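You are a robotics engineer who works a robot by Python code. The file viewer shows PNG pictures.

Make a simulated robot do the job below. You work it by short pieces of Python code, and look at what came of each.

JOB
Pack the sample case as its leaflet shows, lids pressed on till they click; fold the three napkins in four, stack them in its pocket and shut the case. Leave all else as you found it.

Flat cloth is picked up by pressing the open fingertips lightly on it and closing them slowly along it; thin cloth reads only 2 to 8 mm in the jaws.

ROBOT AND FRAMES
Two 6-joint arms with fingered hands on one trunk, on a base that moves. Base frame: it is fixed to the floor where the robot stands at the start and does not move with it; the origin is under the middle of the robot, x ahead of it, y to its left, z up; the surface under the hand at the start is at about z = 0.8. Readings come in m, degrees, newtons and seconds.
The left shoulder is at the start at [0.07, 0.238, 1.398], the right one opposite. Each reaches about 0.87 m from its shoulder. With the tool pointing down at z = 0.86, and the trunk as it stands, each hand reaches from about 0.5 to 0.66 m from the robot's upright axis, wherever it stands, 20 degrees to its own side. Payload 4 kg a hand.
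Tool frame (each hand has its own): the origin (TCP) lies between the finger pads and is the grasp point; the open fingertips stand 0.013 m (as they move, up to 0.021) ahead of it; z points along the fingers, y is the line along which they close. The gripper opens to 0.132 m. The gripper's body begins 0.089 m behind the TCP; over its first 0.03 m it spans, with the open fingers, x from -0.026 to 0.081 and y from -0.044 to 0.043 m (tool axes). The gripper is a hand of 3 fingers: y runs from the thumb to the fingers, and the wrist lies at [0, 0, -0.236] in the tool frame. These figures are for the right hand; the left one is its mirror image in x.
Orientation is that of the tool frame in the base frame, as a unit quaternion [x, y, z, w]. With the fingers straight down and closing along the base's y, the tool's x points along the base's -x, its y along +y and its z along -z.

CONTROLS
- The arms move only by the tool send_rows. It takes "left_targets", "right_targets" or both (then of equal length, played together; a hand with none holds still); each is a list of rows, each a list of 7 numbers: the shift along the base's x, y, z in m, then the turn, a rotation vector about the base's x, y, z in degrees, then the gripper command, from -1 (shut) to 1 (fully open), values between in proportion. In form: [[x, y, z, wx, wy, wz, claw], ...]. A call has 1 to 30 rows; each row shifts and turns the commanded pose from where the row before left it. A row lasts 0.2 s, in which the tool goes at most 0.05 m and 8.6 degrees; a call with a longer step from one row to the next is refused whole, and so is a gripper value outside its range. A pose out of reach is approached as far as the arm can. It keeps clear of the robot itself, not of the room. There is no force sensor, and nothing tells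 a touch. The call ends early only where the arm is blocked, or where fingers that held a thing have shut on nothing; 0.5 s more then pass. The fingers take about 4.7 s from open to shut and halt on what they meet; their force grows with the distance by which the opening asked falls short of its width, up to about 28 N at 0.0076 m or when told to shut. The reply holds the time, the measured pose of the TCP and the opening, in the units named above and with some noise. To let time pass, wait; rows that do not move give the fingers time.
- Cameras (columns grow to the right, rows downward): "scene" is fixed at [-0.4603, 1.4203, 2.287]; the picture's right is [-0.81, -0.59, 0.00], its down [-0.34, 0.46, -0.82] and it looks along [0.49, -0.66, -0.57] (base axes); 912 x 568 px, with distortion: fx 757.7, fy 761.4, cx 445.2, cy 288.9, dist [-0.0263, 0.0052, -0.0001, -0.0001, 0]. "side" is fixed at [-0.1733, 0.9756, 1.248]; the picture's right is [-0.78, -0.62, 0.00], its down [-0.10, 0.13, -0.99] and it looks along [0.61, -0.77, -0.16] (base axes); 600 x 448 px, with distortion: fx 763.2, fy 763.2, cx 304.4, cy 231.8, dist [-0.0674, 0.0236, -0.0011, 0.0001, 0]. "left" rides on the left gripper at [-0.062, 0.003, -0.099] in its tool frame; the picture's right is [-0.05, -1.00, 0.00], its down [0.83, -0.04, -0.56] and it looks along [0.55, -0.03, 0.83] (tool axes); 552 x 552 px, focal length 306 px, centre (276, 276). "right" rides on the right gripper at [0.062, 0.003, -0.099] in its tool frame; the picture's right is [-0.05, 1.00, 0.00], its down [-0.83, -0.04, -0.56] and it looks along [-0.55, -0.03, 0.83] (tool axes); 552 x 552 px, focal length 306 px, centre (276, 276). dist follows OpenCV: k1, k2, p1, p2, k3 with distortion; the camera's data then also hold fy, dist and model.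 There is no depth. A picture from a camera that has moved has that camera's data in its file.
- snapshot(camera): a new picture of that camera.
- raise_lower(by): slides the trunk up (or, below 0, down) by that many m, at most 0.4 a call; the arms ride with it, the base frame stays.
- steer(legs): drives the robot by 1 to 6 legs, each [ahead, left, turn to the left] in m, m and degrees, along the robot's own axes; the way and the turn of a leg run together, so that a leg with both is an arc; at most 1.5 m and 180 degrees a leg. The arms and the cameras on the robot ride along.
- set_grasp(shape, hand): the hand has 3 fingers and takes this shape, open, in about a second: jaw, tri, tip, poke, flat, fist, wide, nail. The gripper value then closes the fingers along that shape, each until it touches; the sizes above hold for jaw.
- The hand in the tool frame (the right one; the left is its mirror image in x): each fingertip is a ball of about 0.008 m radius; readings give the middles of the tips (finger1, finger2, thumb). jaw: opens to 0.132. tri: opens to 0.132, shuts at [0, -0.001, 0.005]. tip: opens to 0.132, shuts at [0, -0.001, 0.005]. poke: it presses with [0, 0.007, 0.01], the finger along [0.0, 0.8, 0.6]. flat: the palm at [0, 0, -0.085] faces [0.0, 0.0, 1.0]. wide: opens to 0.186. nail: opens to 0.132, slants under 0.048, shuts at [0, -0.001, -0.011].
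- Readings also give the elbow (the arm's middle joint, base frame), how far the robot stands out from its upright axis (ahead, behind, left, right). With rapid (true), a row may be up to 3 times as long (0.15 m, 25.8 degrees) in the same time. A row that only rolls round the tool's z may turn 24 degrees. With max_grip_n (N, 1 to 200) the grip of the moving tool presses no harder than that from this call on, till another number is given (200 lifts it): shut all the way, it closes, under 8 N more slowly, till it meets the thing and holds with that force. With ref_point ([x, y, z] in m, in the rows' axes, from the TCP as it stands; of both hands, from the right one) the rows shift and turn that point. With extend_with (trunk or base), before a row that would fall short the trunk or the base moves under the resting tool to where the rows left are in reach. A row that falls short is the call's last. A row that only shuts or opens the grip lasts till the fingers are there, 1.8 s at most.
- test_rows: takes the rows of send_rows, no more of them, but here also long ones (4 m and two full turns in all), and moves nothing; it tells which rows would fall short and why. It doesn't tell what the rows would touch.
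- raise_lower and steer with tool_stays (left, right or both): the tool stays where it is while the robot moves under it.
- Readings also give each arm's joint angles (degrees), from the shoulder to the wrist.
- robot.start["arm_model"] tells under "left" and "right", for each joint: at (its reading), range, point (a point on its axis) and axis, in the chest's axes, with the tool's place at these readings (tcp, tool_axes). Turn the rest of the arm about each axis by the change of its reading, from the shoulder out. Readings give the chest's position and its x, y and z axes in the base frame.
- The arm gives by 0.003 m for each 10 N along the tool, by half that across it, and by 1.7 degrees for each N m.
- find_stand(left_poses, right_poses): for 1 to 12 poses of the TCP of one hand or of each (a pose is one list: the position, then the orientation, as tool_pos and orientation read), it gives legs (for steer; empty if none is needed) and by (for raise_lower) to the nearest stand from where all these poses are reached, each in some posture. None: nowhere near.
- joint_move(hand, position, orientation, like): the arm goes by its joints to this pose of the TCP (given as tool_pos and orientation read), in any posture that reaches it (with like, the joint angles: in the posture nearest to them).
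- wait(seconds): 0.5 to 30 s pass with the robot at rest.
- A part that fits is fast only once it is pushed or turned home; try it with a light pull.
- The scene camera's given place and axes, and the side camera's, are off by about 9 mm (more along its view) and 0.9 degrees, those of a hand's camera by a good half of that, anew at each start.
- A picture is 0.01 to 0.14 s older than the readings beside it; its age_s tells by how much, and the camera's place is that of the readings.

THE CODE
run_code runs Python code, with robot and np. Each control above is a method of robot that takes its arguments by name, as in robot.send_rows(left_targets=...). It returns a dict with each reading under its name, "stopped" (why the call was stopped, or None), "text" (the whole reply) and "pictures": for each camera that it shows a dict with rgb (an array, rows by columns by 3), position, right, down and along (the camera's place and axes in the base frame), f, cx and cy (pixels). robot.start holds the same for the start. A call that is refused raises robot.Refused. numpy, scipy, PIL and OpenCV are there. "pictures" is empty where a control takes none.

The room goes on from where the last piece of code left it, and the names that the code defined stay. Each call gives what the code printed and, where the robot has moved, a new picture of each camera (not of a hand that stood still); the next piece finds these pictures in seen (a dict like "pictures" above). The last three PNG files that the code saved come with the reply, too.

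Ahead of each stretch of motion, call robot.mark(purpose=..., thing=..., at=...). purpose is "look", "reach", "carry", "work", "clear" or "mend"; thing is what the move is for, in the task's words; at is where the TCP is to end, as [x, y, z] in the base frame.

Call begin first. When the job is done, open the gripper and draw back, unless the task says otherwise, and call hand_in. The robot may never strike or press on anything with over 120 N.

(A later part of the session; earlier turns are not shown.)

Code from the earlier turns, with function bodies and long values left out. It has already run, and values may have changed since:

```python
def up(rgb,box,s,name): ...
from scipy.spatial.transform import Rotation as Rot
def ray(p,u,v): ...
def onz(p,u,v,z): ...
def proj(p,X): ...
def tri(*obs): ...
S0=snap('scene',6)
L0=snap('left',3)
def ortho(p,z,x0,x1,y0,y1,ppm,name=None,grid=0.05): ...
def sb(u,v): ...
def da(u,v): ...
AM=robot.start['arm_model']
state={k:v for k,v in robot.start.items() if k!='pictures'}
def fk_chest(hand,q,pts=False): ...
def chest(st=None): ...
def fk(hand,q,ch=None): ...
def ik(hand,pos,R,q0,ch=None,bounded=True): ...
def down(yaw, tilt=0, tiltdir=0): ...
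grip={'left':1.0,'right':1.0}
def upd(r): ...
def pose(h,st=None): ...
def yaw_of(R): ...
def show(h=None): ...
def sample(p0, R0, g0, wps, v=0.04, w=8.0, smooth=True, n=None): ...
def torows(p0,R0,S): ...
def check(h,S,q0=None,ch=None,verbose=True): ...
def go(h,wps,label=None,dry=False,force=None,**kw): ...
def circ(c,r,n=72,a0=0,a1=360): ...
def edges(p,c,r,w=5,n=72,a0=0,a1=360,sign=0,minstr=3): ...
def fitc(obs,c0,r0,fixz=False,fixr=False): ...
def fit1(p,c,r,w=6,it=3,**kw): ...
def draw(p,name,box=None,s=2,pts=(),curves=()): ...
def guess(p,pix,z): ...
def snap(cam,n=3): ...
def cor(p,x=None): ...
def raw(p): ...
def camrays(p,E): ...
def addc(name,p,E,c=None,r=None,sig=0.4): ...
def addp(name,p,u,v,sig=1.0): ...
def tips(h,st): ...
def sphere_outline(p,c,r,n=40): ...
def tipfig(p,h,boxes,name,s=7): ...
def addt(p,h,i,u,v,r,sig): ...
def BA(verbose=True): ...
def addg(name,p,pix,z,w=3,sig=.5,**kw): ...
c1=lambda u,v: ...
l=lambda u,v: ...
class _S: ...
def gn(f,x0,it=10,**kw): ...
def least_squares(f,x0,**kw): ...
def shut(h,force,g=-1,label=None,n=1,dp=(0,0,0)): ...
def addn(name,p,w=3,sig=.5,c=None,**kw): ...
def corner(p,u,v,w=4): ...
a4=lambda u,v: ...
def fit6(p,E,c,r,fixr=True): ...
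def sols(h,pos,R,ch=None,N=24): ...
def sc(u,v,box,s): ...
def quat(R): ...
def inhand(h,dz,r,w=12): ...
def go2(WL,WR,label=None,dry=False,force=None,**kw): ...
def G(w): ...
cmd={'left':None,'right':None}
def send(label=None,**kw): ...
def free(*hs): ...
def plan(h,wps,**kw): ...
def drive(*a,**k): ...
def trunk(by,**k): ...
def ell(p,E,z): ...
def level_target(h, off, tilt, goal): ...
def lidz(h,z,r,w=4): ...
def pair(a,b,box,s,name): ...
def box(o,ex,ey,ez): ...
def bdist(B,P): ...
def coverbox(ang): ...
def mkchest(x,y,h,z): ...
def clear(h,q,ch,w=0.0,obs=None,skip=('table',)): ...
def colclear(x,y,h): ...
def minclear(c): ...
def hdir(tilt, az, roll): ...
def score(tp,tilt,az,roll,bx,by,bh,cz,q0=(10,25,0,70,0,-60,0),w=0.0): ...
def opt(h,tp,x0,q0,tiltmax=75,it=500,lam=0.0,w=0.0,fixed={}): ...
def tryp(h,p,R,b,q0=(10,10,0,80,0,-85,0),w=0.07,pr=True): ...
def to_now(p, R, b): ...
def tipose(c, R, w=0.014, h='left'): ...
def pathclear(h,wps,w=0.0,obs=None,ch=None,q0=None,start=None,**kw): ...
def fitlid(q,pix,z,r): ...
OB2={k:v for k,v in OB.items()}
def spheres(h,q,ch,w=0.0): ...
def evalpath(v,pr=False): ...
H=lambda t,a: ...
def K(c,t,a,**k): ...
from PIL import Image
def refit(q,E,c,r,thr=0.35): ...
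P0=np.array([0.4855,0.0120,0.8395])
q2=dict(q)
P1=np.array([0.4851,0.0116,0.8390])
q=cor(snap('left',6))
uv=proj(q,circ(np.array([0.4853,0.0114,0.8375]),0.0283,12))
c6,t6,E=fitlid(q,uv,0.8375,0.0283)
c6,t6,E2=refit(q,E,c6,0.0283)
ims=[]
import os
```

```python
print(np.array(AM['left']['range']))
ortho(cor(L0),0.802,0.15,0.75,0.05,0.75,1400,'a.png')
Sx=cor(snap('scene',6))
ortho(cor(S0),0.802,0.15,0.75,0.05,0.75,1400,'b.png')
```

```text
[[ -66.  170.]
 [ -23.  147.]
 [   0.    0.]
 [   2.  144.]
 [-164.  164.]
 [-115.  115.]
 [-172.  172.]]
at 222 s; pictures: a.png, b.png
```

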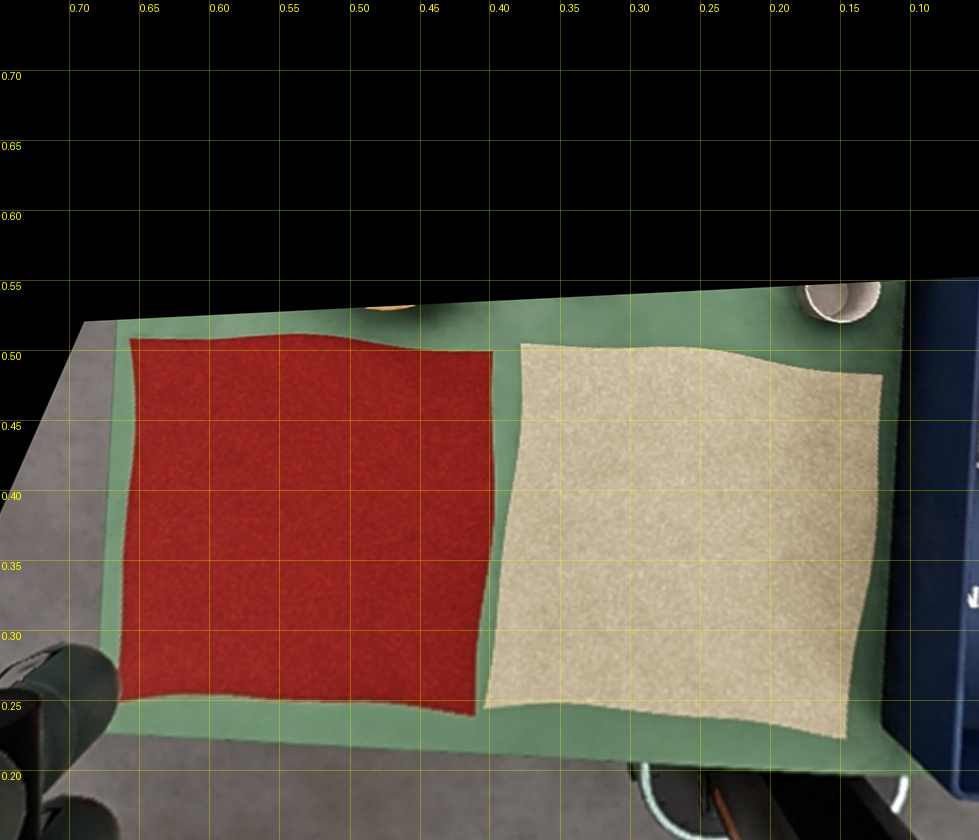

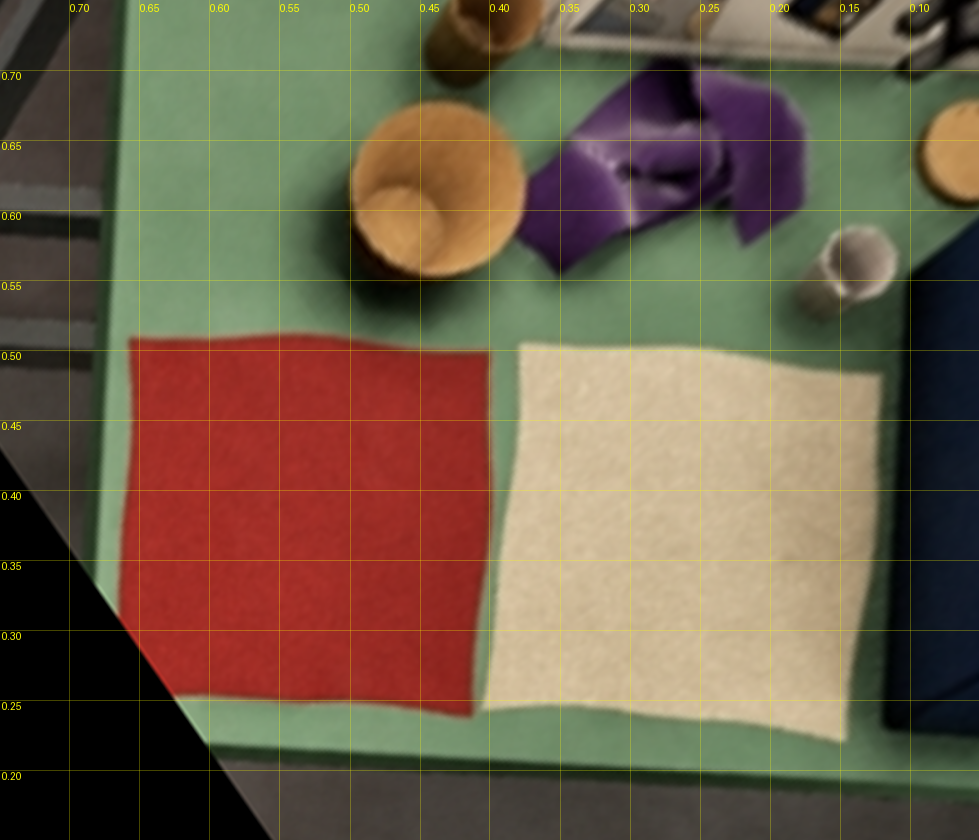

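```python
def loc2now(p,R,cz):
    x,y,h=state['robot x, y, heading']; Q=Rot.from_euler('z',h,degrees=True).as_matrix()
    return Q@np.array(p,float)+[x,y,state['chest position'][2]-cz],Q@R
def rtest(h,poses,cz,full=False):
    p,R=pose(h); rows=[]
    for q,Q in poses:
        q,Q=loc2now(q,Q,cz); rows.append([*map(float,q-p),*map(float,np.degrees(Rot.from_matrix(Q@R.T).as_rotvec())),float(grip[h])]); p,R=q,Q
    r=robot.test_rows(**{h+'_targets':rows})
    return r if full else r['text']
r=rtest('right',[((0.45,-0.25,0.815),down(-90)),((0.45,-0.15,0.815),down(-90)),((0.45,-0.12,0.815),down(-90)),((0.45,-0.09,0.815),down(-90)),((0.45,-0.06,0.815),down(-90))],1.35,True)
print({k:v for k,v in r.items() if k not in('arm_model','pictures')})
```

```text
{'stopped': None, 'text': "right hand would fall short: row 2, 3, 4, 5 (row 2: the arm would meet the robot's body; short by 0.028 m and 0.0 degrees; no clear posture reaches the last pose from here; it does with the base 0.0 m ahead and 0.2 to the left; it does with the tool turned by [29.0, -8.0, 0.0] degrees about the base axes; with extend_with the robot looks for a place from which the rows are in reach)\nright fingertips at the last pose, as now bent (base frame): [[0.328, -0.176, 0.899], [0.307, -0.188, 0.899], [0.264, -0.085, 0.9]]", 'right hand would fall short': "row 2, 3, 4, 5 (row 2: the arm would meet the robot's body; short by 0.028 m and 0.0 degrees; no clear posture reaches the last pose from here; it does with the base 0.0 m ahead and 0.2 to the left; it does with the tool turned by [29.0, -8.0, 0.0] degrees about the base axes; with extend_with the robot looks for a place from which the rows are in reach)", 'right fingertips at the last pose, as now bent (base frame)': [[0.328, -0.176, 0.899], [0.307, -0.188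, 0.899], [0.264, -0.085, 0.9]]}
at 222 s; pictures: scene, side
```

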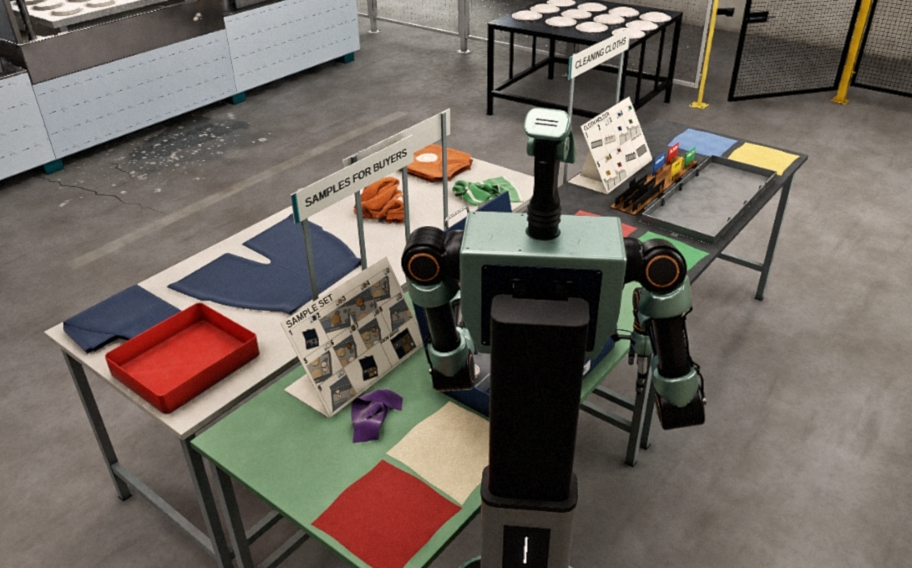

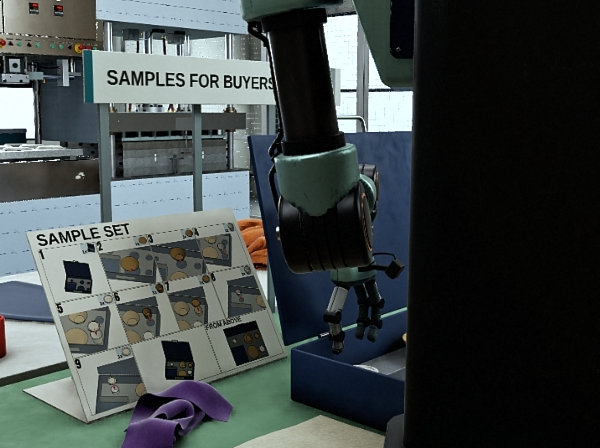

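```python
import re,time
t0=time.time()
for cz in (1.25,1.33,1.41,1.49):
    for x in (0.3,0.4,0.48,0.54,0.60,0.65):
        q,e=ik('right',(x,-0.24,0.815),down(-90),(10,10,0,80,0,-85,0),mkchest(0,0,0,cz))
        if e>0.1: print(cz,x,'no ik'); continue
        t=rtest('right',[((x,-0.25,0.815),down(-90)),((x,-0.02,0.815),down(-90))],cz)
        m=re.search(r'\(row (\d): ([^;]*); short by ([\d.]+) m',t)
        if m:
            ylim=-0.02-float(m.group(3)); q,e=ik('right',(x,ylim,0.815),down(-90),q,mkchest(0,0,0,cz))
            print(cz,x,m.group(1),m.group(2),'ylim %.3f'%ylim,q.round())
        else: print(cz,x,t[:80])
print(time.time()-t0, state['t'])
```

```text
1.25 0.3 no ik
1.25 0.4 no ik
1.25 0.48 2 the arm would meet the robot's body ylim -0.188 [  15.   -9.    0.   98.  -10. -113.   -1.]
1.25 0.54 2 the arm would meet the robot's body ylim -0.158 [  26.  -12.    0.   82.  -11. -108.    2.]
1.25 0.6 2 the arm would meet the robot's body ylim -0.098 [ 40. -16.   0.  58. -12. -99.   8.]
1.25 0.65 2 the arm is stretched ylim -0.051 [ 65. -17.   0.  11.  -7. -77.  17.]
1.33 0.3 2 the arm would meet the robot's body ylim -0.208 [ -20.   -9.    0.  121.   -9. -100.   -5.]
1.33 0.4 2 the arm would meet the robot's body ylim -0.191 [  -2.  -10.    0.  104.  -10. -102.   -3.]
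1.33 0.48 2 the arm would meet the robot's body ylim -0.177 [  12.  -10.    0.   87.   -9. -100.    0.]
1.33 0.54 2 the arm would meet the robot's body ylim -0.149 [ 24. -11.   0.  70. -10. -94.   4.]
1.33 0.6 2 the arm would meet the robot's body ylim -0.062 [ 45. -17.   0.  33. -12. -80.  14.]
1.33 0.65 no ik
1.41 0.3 2 the arm would meet the robot's body ylim -0.195 [-20.  -9.   0. 106.  -9. -86.  -3.]
1.41 0.4 2 the arm would meet the robot's body ylim -0.177 [ -2. -10.   0.  90. -10. -88.   0.]
1.41 0.48 2 the arm would meet the robot's body ylim -0.162 [ 13. -10.   0.  71.  -9. -85.   3.]
1.41 0.54 2 the arm would meet the robot's body ylim -0.118 [ 29. -12.   0.  48. -11. -77.   9.]
1.41 0.6 no ik
1.41 0.65 no ik
1.49 0.3 2 the arm would meet the robot's body ylim -0.177 [-16. -10.   0.  87. -10. -72.   0.]
1.49 0.4 2 the arm would meet the robot's body ylim -0.158 [  2. -10.   0.  69. -10. -72.   4.]
1.49 0.48 2 the arm would meet the robot's body ylim -0.141 [ 21. -10.   0.  45. -10. -66.   8.]
1.49 0.54 no ik
1.49 0.6 no ik
1.49 0.65 no ik
9.373897075653076 222.0
at 222 s; pictures: scene, side
```

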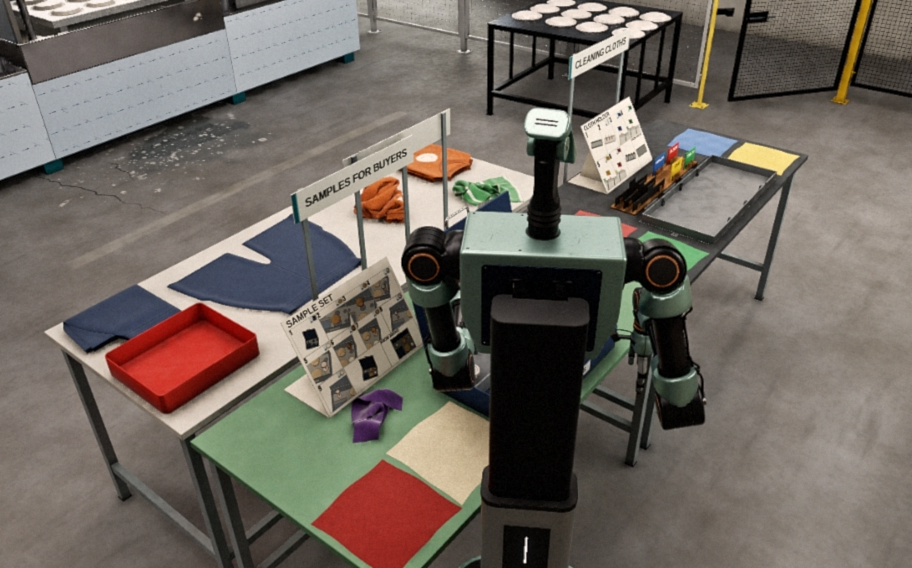

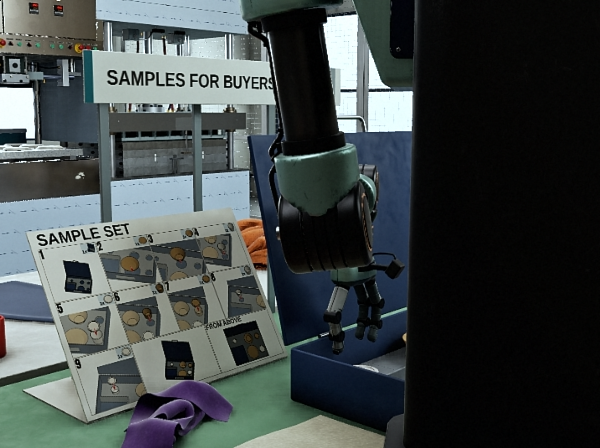

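```python
def j2lim(j1): return np.interp(j1,[-70,21,25,30,40,45,65,90],[-8.7,-9.7,-11.3,-12.6,-15.8,-17,-19,-23])
for cz in (1.30,1.34,1.38,1.42):
    for x in (0.52,0.54,0.56,0.58,0.60,0.62):
        q,e=ik('right',(x,-0.105,0.815),down(-90),(30,-10,0,50,0,-85,0),mkchest(0,0,0,cz))
        if e<0.1: print(cz,x,q.round(),'margin %.1f'%(q[1]-j2lim(q[0])))
```

```text
1.3 0.52 [ 21. -18.   0.  77. -17. -99.   4.] margin -8.7
1.3 0.54 [ 25. -17.   0.  72. -16. -98.   5.] margin -5.8
1.3 0.56 [ 30. -16.   0.  65. -14. -96.   7.] margin -3.5
1.3 0.58 [ 34. -15.   0.  58. -12. -93.   8.] margin -0.9
1.3 0.6 [ 40. -14.   0.  49. -11. -90.   9.] margin 1.8
1.3 0.62 [ 46. -13.   0.  38.  -9. -85.  10.] margin 4.1
1.34 0.52 [ 21. -17.   0.  71. -16. -93.   6.] margin -7.3
1.34 0.54 [ 26. -16.   0.  64. -14. -91.   7.] margin -4.5
1.34 0.56 [ 30. -15.   0.  57. -13. -89.   8.] margin -2.2
1.34 0.58 [ 36. -14.   0.  49. -11. -85.   9.] margin 0.4
1.34 0.6 [ 42. -13.   0.  38. -10. -81.  10.] margin 3.3
1.34 0.62 [ 54. -12.   0.  16.  -7. -71.  12.] margin 5.8
1.38 0.52 [ 22. -16.   0.  62. -14. -85.   7.] margin -5.4
1.38 0.54 [ 27. -15.   0.  55. -13. -83.   8.] margin -2.8
1.38 0.56 [ 32. -14.   0.  47. -12. -80.  10.] margin -0.4
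1.38 0.58 [ 39. -13.   0.  36. -10. -76.  11.] margin 2.6
1.42 0.52 [ 25. -14.   0.  51. -13. -77.   9.] margin -3.0
1.42 0.54 [ 30. -13.   0.  42. -12. -74.  10.] margin -0.6
1.42 0.56 [ 38. -13.   0.  30. -11. -69.  12.] margin 2.6
at 222 s; pictures: none, as the robot has not moved
```

```python
def L2B(p,b=None):
    x,y,h=b or state['robot x, y, heading']; return Rot.from_euler('z',h,degrees=True).as_matrix()@np.array(p,float)+[x,y,0]
def B2L(p,b=None):
    x,y,h=b or state['robot x, y, heading']; return Rot.from_euler('z',-h,degrees=True).as_matrix()@(np.array(p,float)-[x,y,0])
hd=state['robot x, y, heading'][2]
W=[dict(p=L2B((0.37,0.215,0.955)),R=down(hd-100),g=G(0.056))]
pathclear('left',W,0.06,OB2)
robot.mark(purpose='clear',thing='sample case',at=[float(x) for x in W[0]['p']])
go('left',W,'out of case')
robot.mark(purpose='reach',thing='beige napkin',at=[0.372,0.366,0.816])
drive(-0.240,0.312,-4.8)
S6=snap('scene',6); L39=snap('left'); R22=snap('right')
ortho(cor(S6),0.802,0.15,0.75,0.05,0.75,1400,'a.png');
```

```text
left n 3 maxerr 0.00 qmin [  -7.   -8.    0.  105.   -9. -109.  -23.] qmax [  -4.   -6.    0.  115.   -6. -101.  -13.] end [  -7.   -6.    0.  115.   -6. -109.  -13.]
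   {'cover': (0.045, 32, 'row', 0), 'case': (0.022, 40, 'row', 0), 'back': (0.035, 32, 'row', 0), 'pk1': (0.073, 40, 'row', 0)}
left [0.4935 0.0674 0.9541] yaw -161.8 z [-0.001 -0.006 -1.   ] open 0.0537 q [-7.1, -6.0, 0.0, 115.8, -5.9, -108.2, -13.4]
t 223.0 base [0.1266, 0.2888, -61.2] chest [0.1268, 0.287, 1.4385] stopped None
  off [ 0.0002 -0.0007 -0.0009]
left [0.1494 0.4949 0.9539] yaw -106.6 z [ 0.002 -0.003 -1.   ] open 0.0558 q [-7.0, -6.1, 0.0, 115.8, -6.1, -108.3, -13.5]
right [0.0311 0.016  0.9549] yaw -96.2 z [-0.001  0.004 -1.   ] open 0.0918 q [-20.1, 13.8, 0.0, 126.5, 13.7, -105.4, 8.9]
t 226.0 base [-0.2418, 0.3202, -5.6] chest [-0.2395, 0.3192, 1.4385] stopped None
at 226 s; pictures: scene, right, left, side, a.png
```

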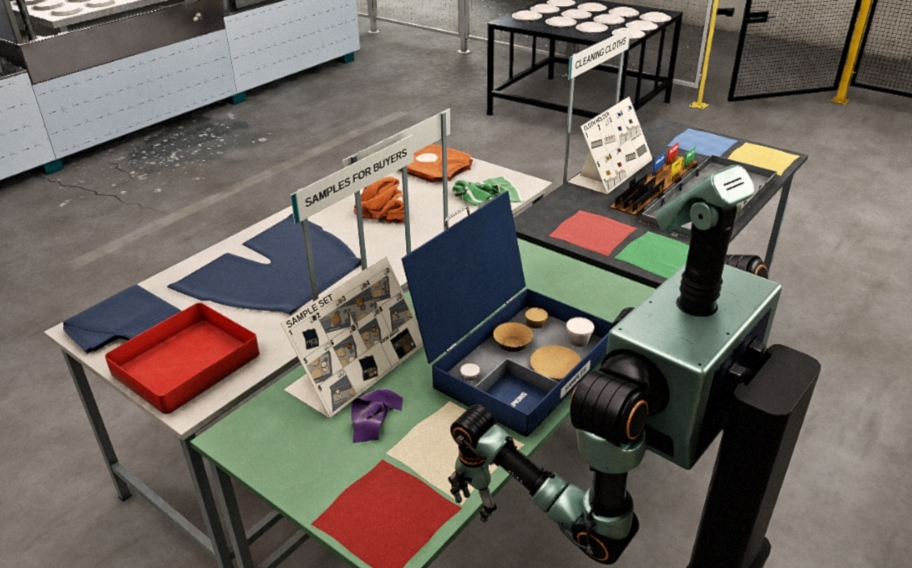

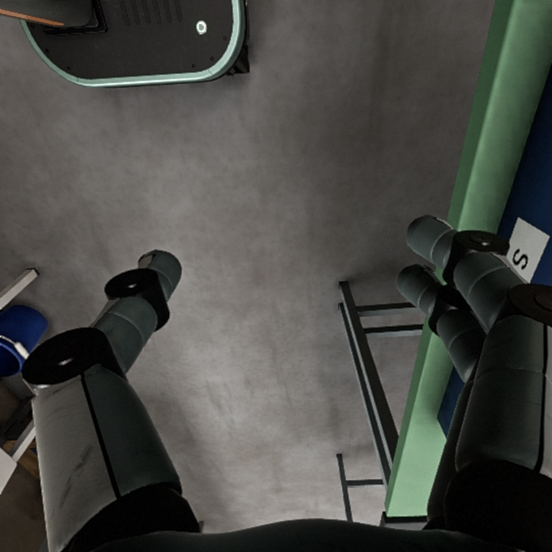

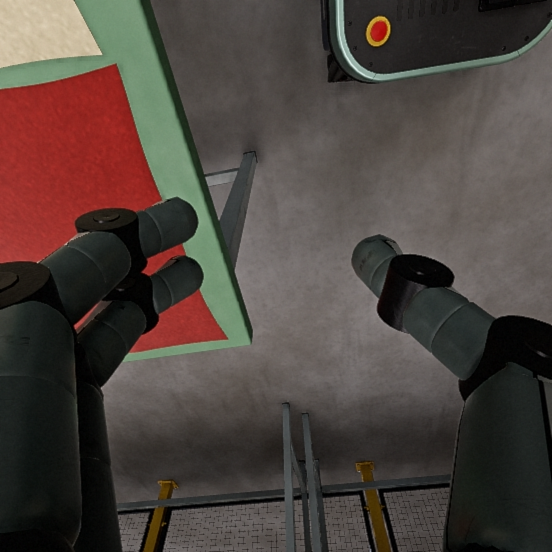

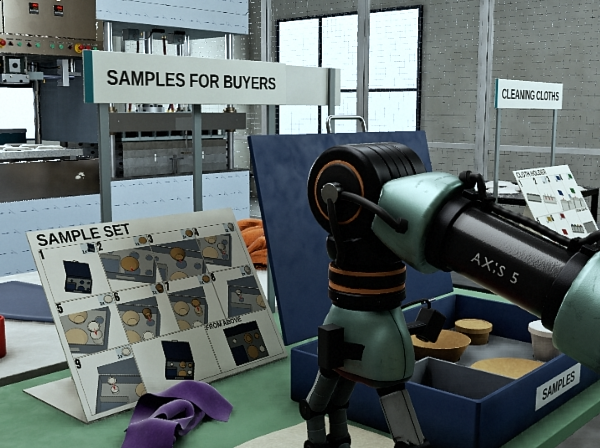

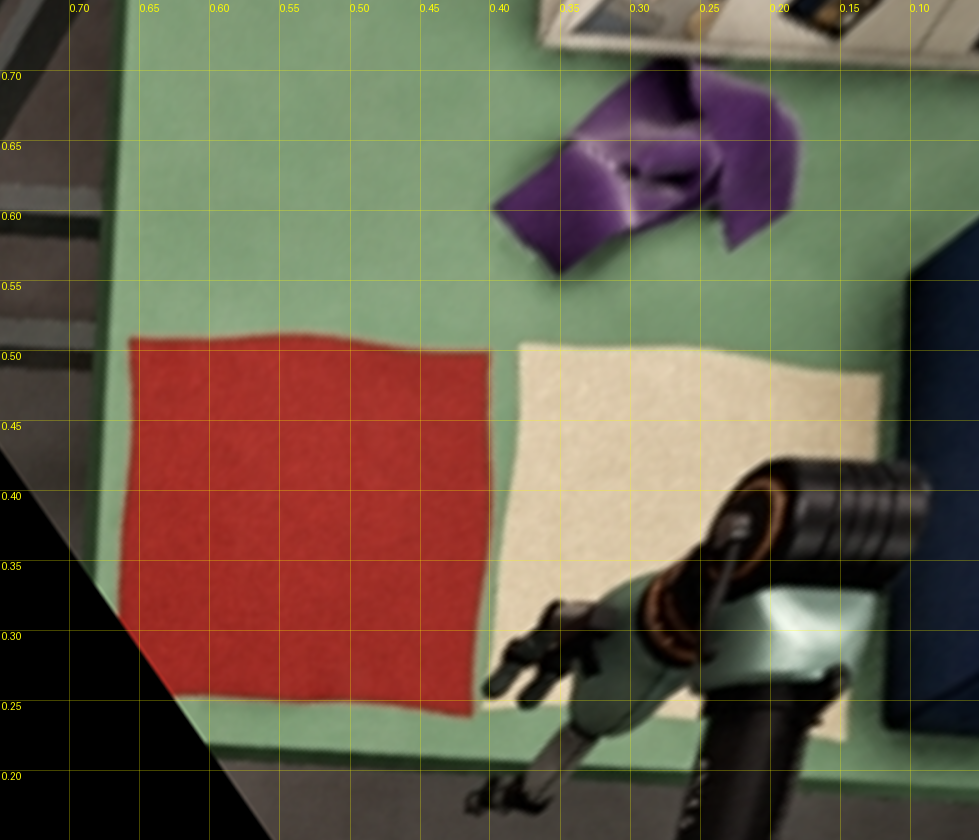

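```python
hd=state['robot x, y, heading'][2]
PL=np.array([0.374,0.363,0.955]); PR=np.array([0.3555,0.155,0.955])
print(B2L(PL),B2L(PR))
RL=down(-95,2,-95); RR=down(-95,2,85)
WL=[dict(p=L2B((0.55,0.19,0.955)),R=down(-97),g=G(0.052)),dict(p=PL,R=RL)]
WR=[dict(p=L2B((0.55,-0.20,0.955)),R=down(-95),g=G(0.052)),dict(p=PR,R=RR)]
go2(WL,WR,dry=True)
pathclear('right',WR,0.05,OB2);
for h,P_,R_ in (('left',PL,RL),('right',PR,RR)):
    ch=mkchest(*state['robot x, y, heading'],1.32)
    q,e=ik(h,np.r_[P_[:2],0.813],R_,(40,-10,0,40,0,-85,0),ch); print(h,q.round(),e,q[1]-j2lim(q[0]),{k:v for k,v in clear(h,q,ch,0.05,OB2).items() if v[0]<0.05})
```

```text
[0.6087 0.1027 0.955 ] [ 0.6106 -0.1061  0.955 ]
left n 11 maxerr 0.00 qmin [  -4.  -13.    0.   48.   -8. -108.  -12.] qmax [ 41.  -6.   0. 113.  -6. -89.   9.] end [ 41. -13.   0.  48.  -8. -89.   9.]
right n 11 maxerr 0.00 qmin [ -16.  -13.    0.   46.   -8. -109.   -1.] qmax [ 42.  11.   0. 123.  11. -89.   8.] end [ 42. -13.   0.  46.  -8. -89.   8.]
every row is in reach
left fingertips at the last pose, as now bent (base frame): [[0.407, 0.348, 0.951], [0.409, 0.372, 0.951], [0.335, 0.366, 0.952]]
right fingertips at the last pose, as now bent (base frame): [[0.41, 0.163, 0.951], [0.408, 0.139, 0.95], [0.298, 0.16, 0.951]]
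right n 11 maxerr 0.00 qmin [ -16.  -13.    0.   46.   -8. -109.   -1.] qmax [ 42.  11.   0. 123.  11. -89.   8.] end [ 42. -13.   0.  46.  -8. -89.   8.]
   {'case': (0.057, 40, 'row', 8), 'front': (0.057, 36, 'row', 4)}
left [ 43. -13.   0.  39.  -7. -83.  10.] 5.978087523582545e-13 4.05899791453095 {}
right [ 44. -12.   0.  39.  -7. -83.   9.] 1.2401838027061368e-12 4.57621629151871 {'case': (0.013, 34), 'pk1': (0.017, 34)}
at 226 s; pictures: scene, side
```

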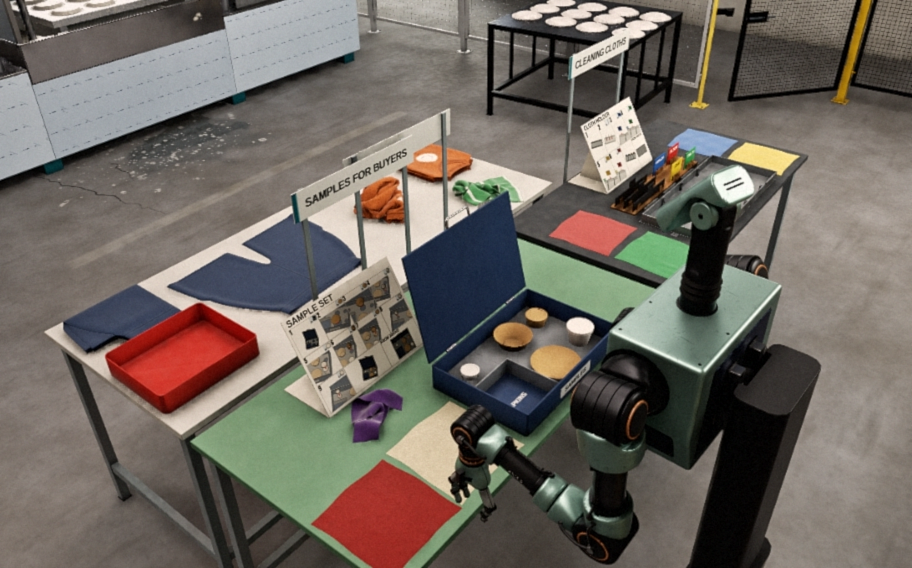

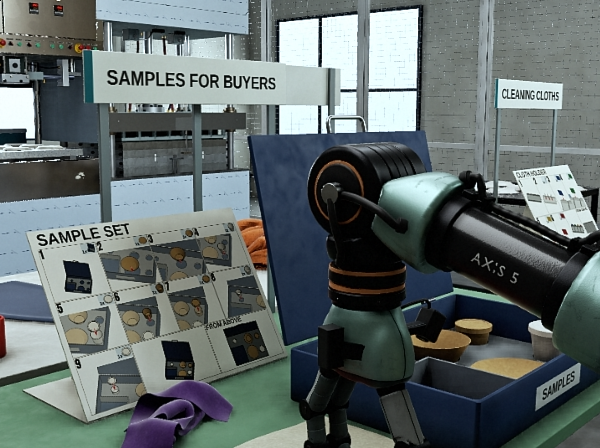

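```python
RL=down(-95); RR=down(-95)
WL=[dict(p=L2B((0.55,0.19,0.955)),R=down(-97),g=G(0.052)),dict(p=PL,R=RL)]
WR=[dict(p=L2B((0.55,-0.20,0.955)),R=down(-95),g=G(0.052)),dict(p=PR,R=RR)]
go2(WL,WR,dry=True)
go2(WL,WR,'to beige')
L40=snap('left'); R23=snap('right')
trunk(-0.122)
L41=snap('left'); R24=snap('right')
```

```text
left n 11 maxerr 0.00 qmin [  -4.  -14.    0.   47.  -10. -108.  -12.] qmax [ 42.  -6.   0. 113.  -6. -89.  10.] end [ 42. -14.   0.  47. -10. -89.  10.]
right n 11 maxerr 0.00 qmin [ -16.  -14.    0.   45.  -10. -109.   -1.] qmax [ 43.  11.   0. 123.  11. -88.   9.] end [ 43. -14.   0.  45. -10. -88.   9.]
every row is in reach
left fingertips at the last pose, as now bent (base frame): [[0.407, 0.348, 0.951], [0.409, 0.372, 0.951], [0.335, 0.366, 0.952]]
right fingertips at the last pose, as now bent (base frame): [[0.41, 0.162, 0.951], [0.407, 0.139, 0.951], [0.298, 0.16, 0.951]]
left [0.372  0.363  0.9556] yaw -95.1 z [ 0.004  0.001 -1.   ] open 0.0513 q [39.8, -14.1, 0.0, 50.1, -10.9, -90.5, 9.7]
right [0.3534 0.1551 0.9554] yaw -95.2 z [ 0.006 -0.003 -1.   ] open 0.052 q [40.4, -14.2, 0.0, 48.9, -10.9, -89.8, 8.6]
t 228.8 base [-0.242, 0.3201, -5.6] chest [-0.2386, 0.3189, 1.4385] stopped None
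  off [-0.002   0.      0.0006] [-0.0021  0.0001  0.0004]
left [0.3723 0.3628 0.8342] yaw -95.1 z [ 0.004  0.001 -1.   ] open 0.0513 q [39.9, -14.0, 0.0, 50.0, -10.9, -90.4, 9.7]
right [0.3535 0.1551 0.8333] yaw -95.1 z [ 0.004 -0.002 -1.   ] open 0.052 q [40.6, -14.2, 0.0, 48.7, -10.8, -89.6, 8.6]
t 230.9 base [-0.242, 0.3201, -5.6] chest [-0.2387, 0.3189, 1.3171] stopped None
at 231 s; pictures: scene, right, left, side
```

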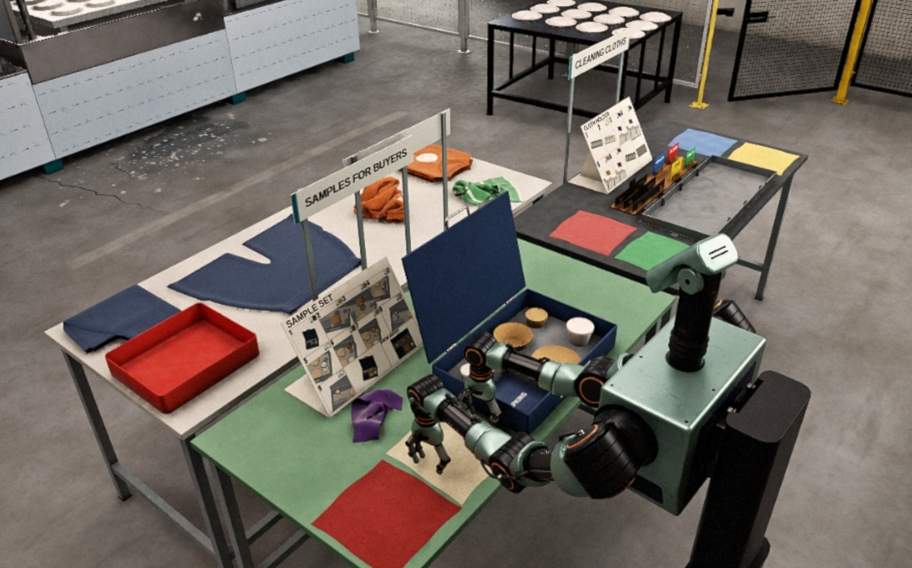

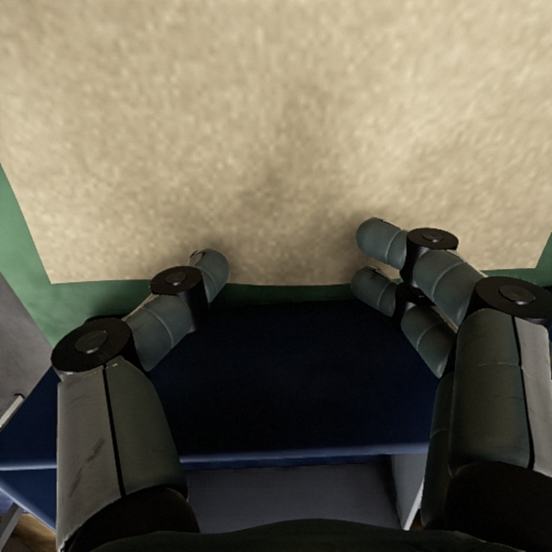

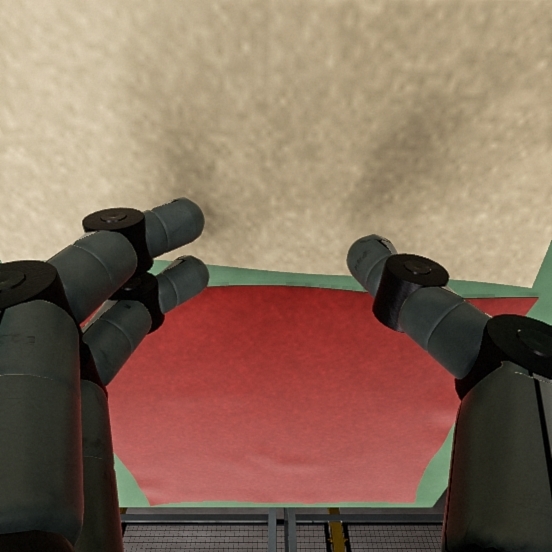

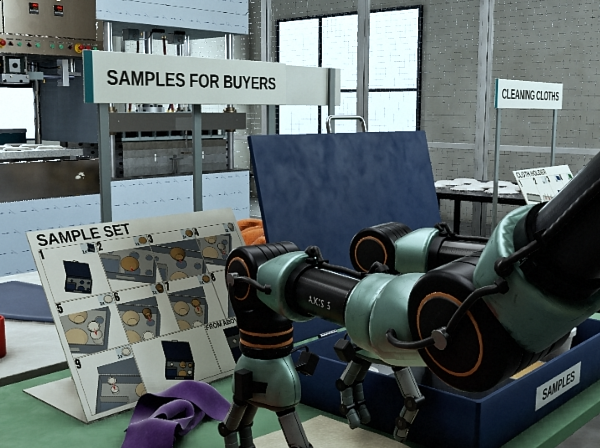

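```python
q=cor(R24); a=onz(q,51,283,0.802); b=onz(q,533,268,0.802); print(a,b,(a+b)/2)
q=cor(L41); print(onz(q,533,288,0.802))
go2([dict(p=np.array([0.374,0.363,0.822]),R=RL,v=0.008),dict(p=np.array([0.374,0.363,0.8160]),v=0.003)],
    [dict(p=np.array([0.355,0.155,0.822]),R=RR,v=0.008),dict(p=np.array([0.355,0.155,0.8160]),v=0.003)],'touch beige')
print(state['left_fingertips'],state['right_fingertips'])
```

```text
[0.2224 0.1465 0.802 ] [0.4797 0.1205 0.802 ] [0.351  0.1335 0.802 ]
[0.2427 0.403  0.802 ]
left [0.374  0.3634 0.8157] yaw -95.1 z [-0.004 -0.004 -1.   ] open 0.0517 q [41.3, -13.3, 0.0, 44.3, -9.7, -86.5, 10.2]
right [0.3552 0.1552 0.8157] yaw -95.2 z [-0.001  0.004 -1.   ] open 0.052 q [42.2, -13.5, 0.0, 42.8, -9.7, -85.7, 9.2]
t 233.4 base [-0.242, 0.3201, -5.6] chest [-0.2385, 0.3188, 1.3171] stopped None
  off [-0.      0.0004 -0.0003] [ 0.0002  0.0002 -0.0003]
[[-0.0117, 0.0339, 0.005], [0.0123, 0.034, 0.0057], [-0.0002, -0.0349, 0.0044]] [[0.0117, 0.0342, 0.0049], [-0.0122, 0.0339, 0.005], [-0.0004, -0.0349, 0.0042]]
at 233 s; pictures: scene, right, left, side
```

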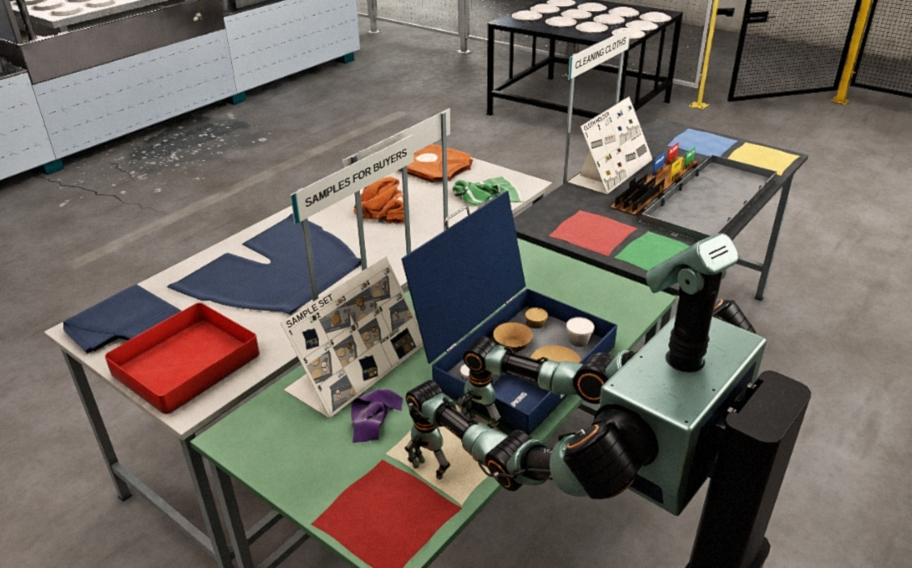

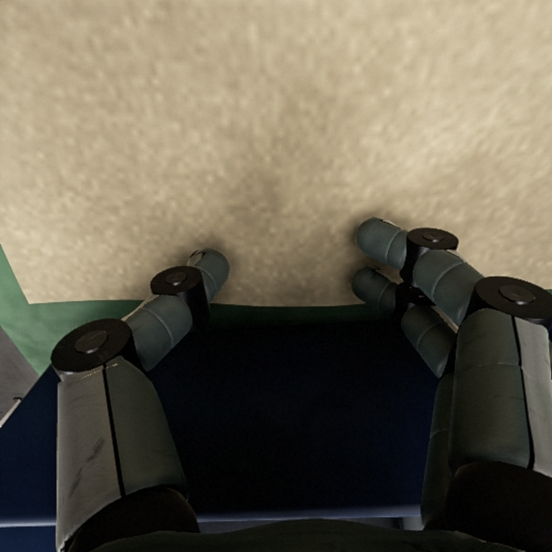

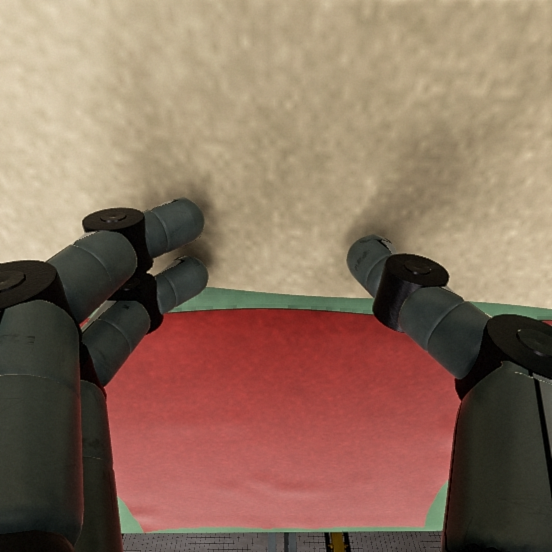

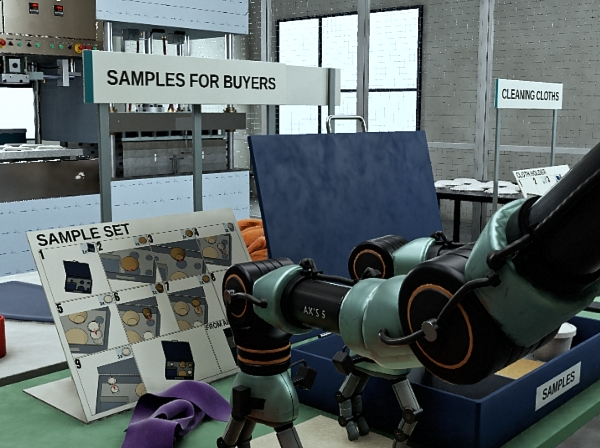

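```python
go2([dict(p=np.array([0.374,0.363,0.8125]),v=0.002)],[dict(p=np.array([0.354,0.155,0.8125]),v=0.002)],'press beige')
print(state['left_fingertips'],state['right_fingertips'])
```

```text
left [0.3744 0.3633 0.8151] yaw -95.1 z [ 0.006 -0.003 -1.   ] open 0.052 q [41.4, -13.3, 0.0, 44.0, -9.7, -85.8, 10.1]
right [0.3544 0.1549 0.8145] yaw -94.6 z [ 0.  0. -1.] open 0.052 q [42.4, -13.6, 0.0, 42.0, -10.1, -85.2, 9.0]
t 234.6 base [-0.242, 0.3201, -5.6] chest [-0.2401, 0.3187, 1.3172] stopped None
  off [0.0004 0.0003 0.0026] [ 0.0004 -0.0001  0.002 ]
[[-0.0117, 0.0339, 0.005], [0.0123, 0.034, 0.0057], [-0.0002, -0.0349, 0.0044]] [[0.0117, 0.0342, 0.0049], [-0.0122, 0.0339, 0.005], [-0.0004, -0.0349, 0.0042]]
at 235 s; pictures: scene, side
```

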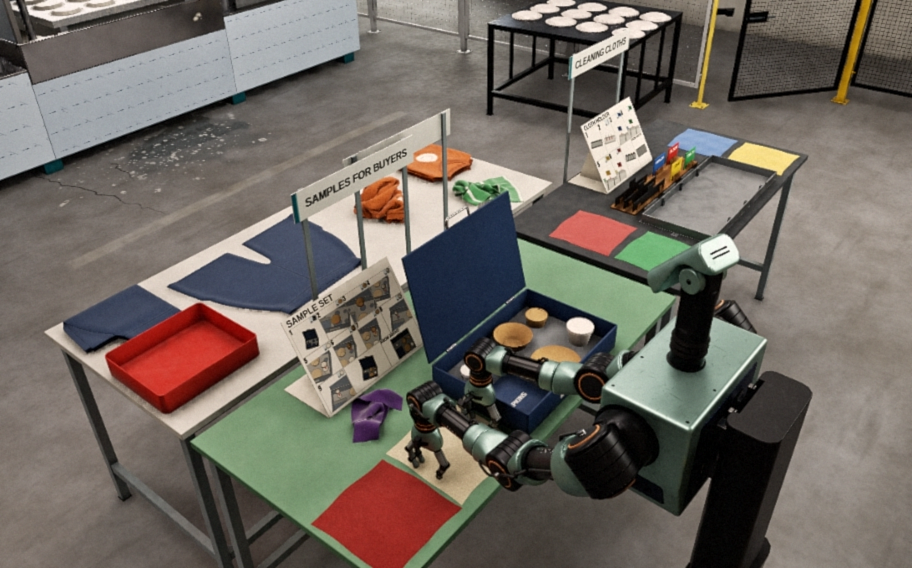

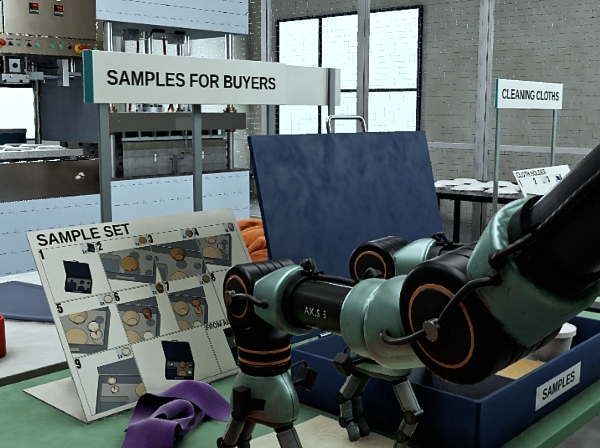

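```python
robot.mark(purpose='work',thing='beige napkin (first fold)',at=[0.374,0.363,0.815])
def pinch_rows(w0,dz0=0.001,dz=0.0015,step=0.004,shift=(0,0)):
    ws=list(np.arange(w0-step,0.011,-step)); n=len(ws)
    rows=[[shift[0]*step/2,shift[1]*step/2,dz/n+(dz0 if i==0 else 0),0,0,0,float(G(w))] for i,w in enumerate(ws)]
    rows+=[[shift[0]*ws[-1]/4,shift[1]*ws[-1]/4,0.0001,0,0,0,-1.0]]*2+[[0,0,0,0,0,0,-1.0]]
    return [[float(x) for x in r] for r in rows]
rows=pinch_rows(0.052)
r=send('pinch beige',left_targets=rows,right_targets=rows,max_grip_n=20); show(); print(cmd['left'][0],cmd['right'][0])
print(state['left_fingertips'],state['right_fingertips'])
```

```text
left [0.3735 0.3631 0.8149] yaw -95.1 z [-0.004 -0.004 -1.   ] open 0.0 q [41.3, -13.3, 0.0, 44.2, -9.7, -86.4, 10.2]
right [0.3543 0.1554 0.8156] yaw -94.8 z [-0.006  0.    -1.   ] open 0.0 q [42.3, -13.6, 0.0, 42.6, -10.1, -85.8, 8.9]
t 241.5 base [-0.242, 0.3201, -5.6] chest [-0.2386, 0.3188, 1.3171] stopped None
[0.374  0.363  0.8152] [0.354  0.155  0.8152]
[[-0.0121, 0.0003, 0.0052], [0.0122, 0.001, 0.0051], [-0.0002, 0.0, 0.0027]] [[0.0116, 0.0027, 0.0051], [-0.0121, 0.0041, 0.0046], [0.0002, -0.0051, 0.0026]]
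at 242 s; pictures: scene, right, left, side
```

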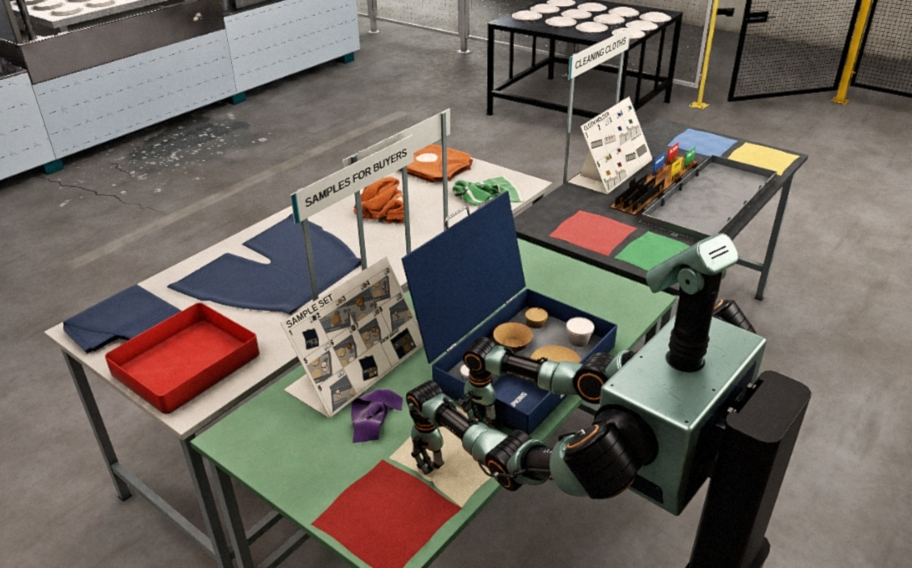

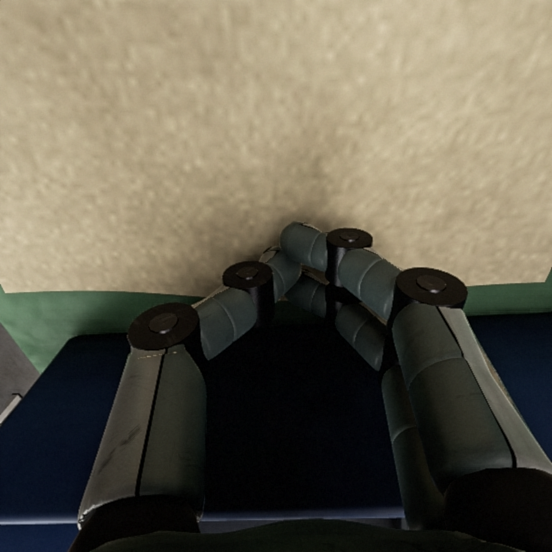

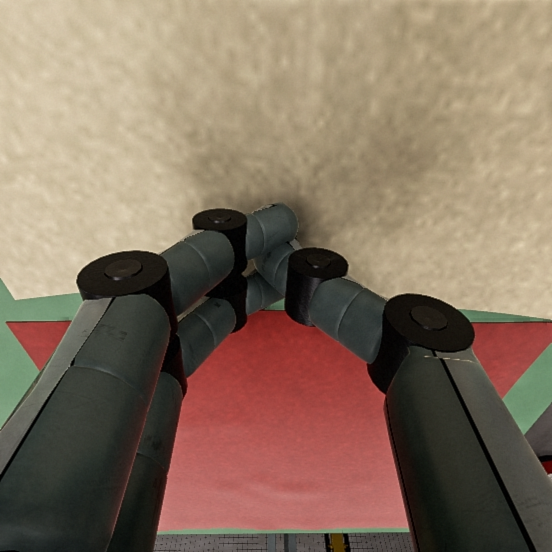

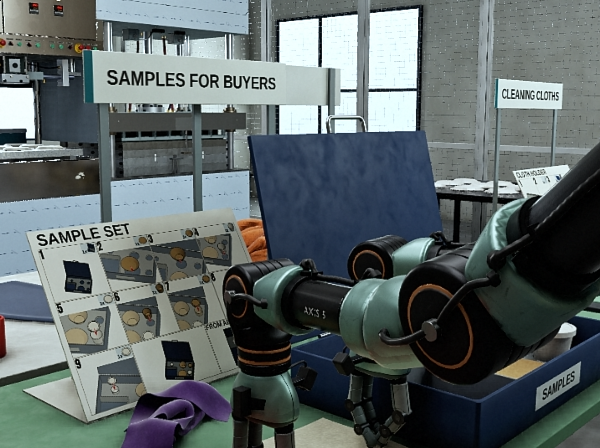

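```python
L42=snap('left',5); R25=snap('right',5); S7=snap('scene',5)
draw(L42,'t1.png',(176,160,376,340),4); draw(R25,'t2.png',(196,170,396,350),4)
Image.fromarray(np.hstack([np.array(Image.open('t1.png')),np.array(Image.open('t2.png'))])).save('a.png')
os.remove('t1.png'); os.remove('t2.png')
ortho(cor(S7),0.802,0.15,0.6,0.05,0.55,1800,'b.png');
q=cor(R25); print(onz(q,5,292,0.802),onz(q,546,281,0.802)); q=cor(L42); print(onz(q,15,298,0.802),onz(q,549,319,0.802))
```

```text
[0.2137 0.1529 0.802 ] [0.472  0.1277 0.802 ]
[0.486 0.384 0.802] [0.2478 0.4072 0.802 ]
at 242 s; pictures: a.png, b.png
```

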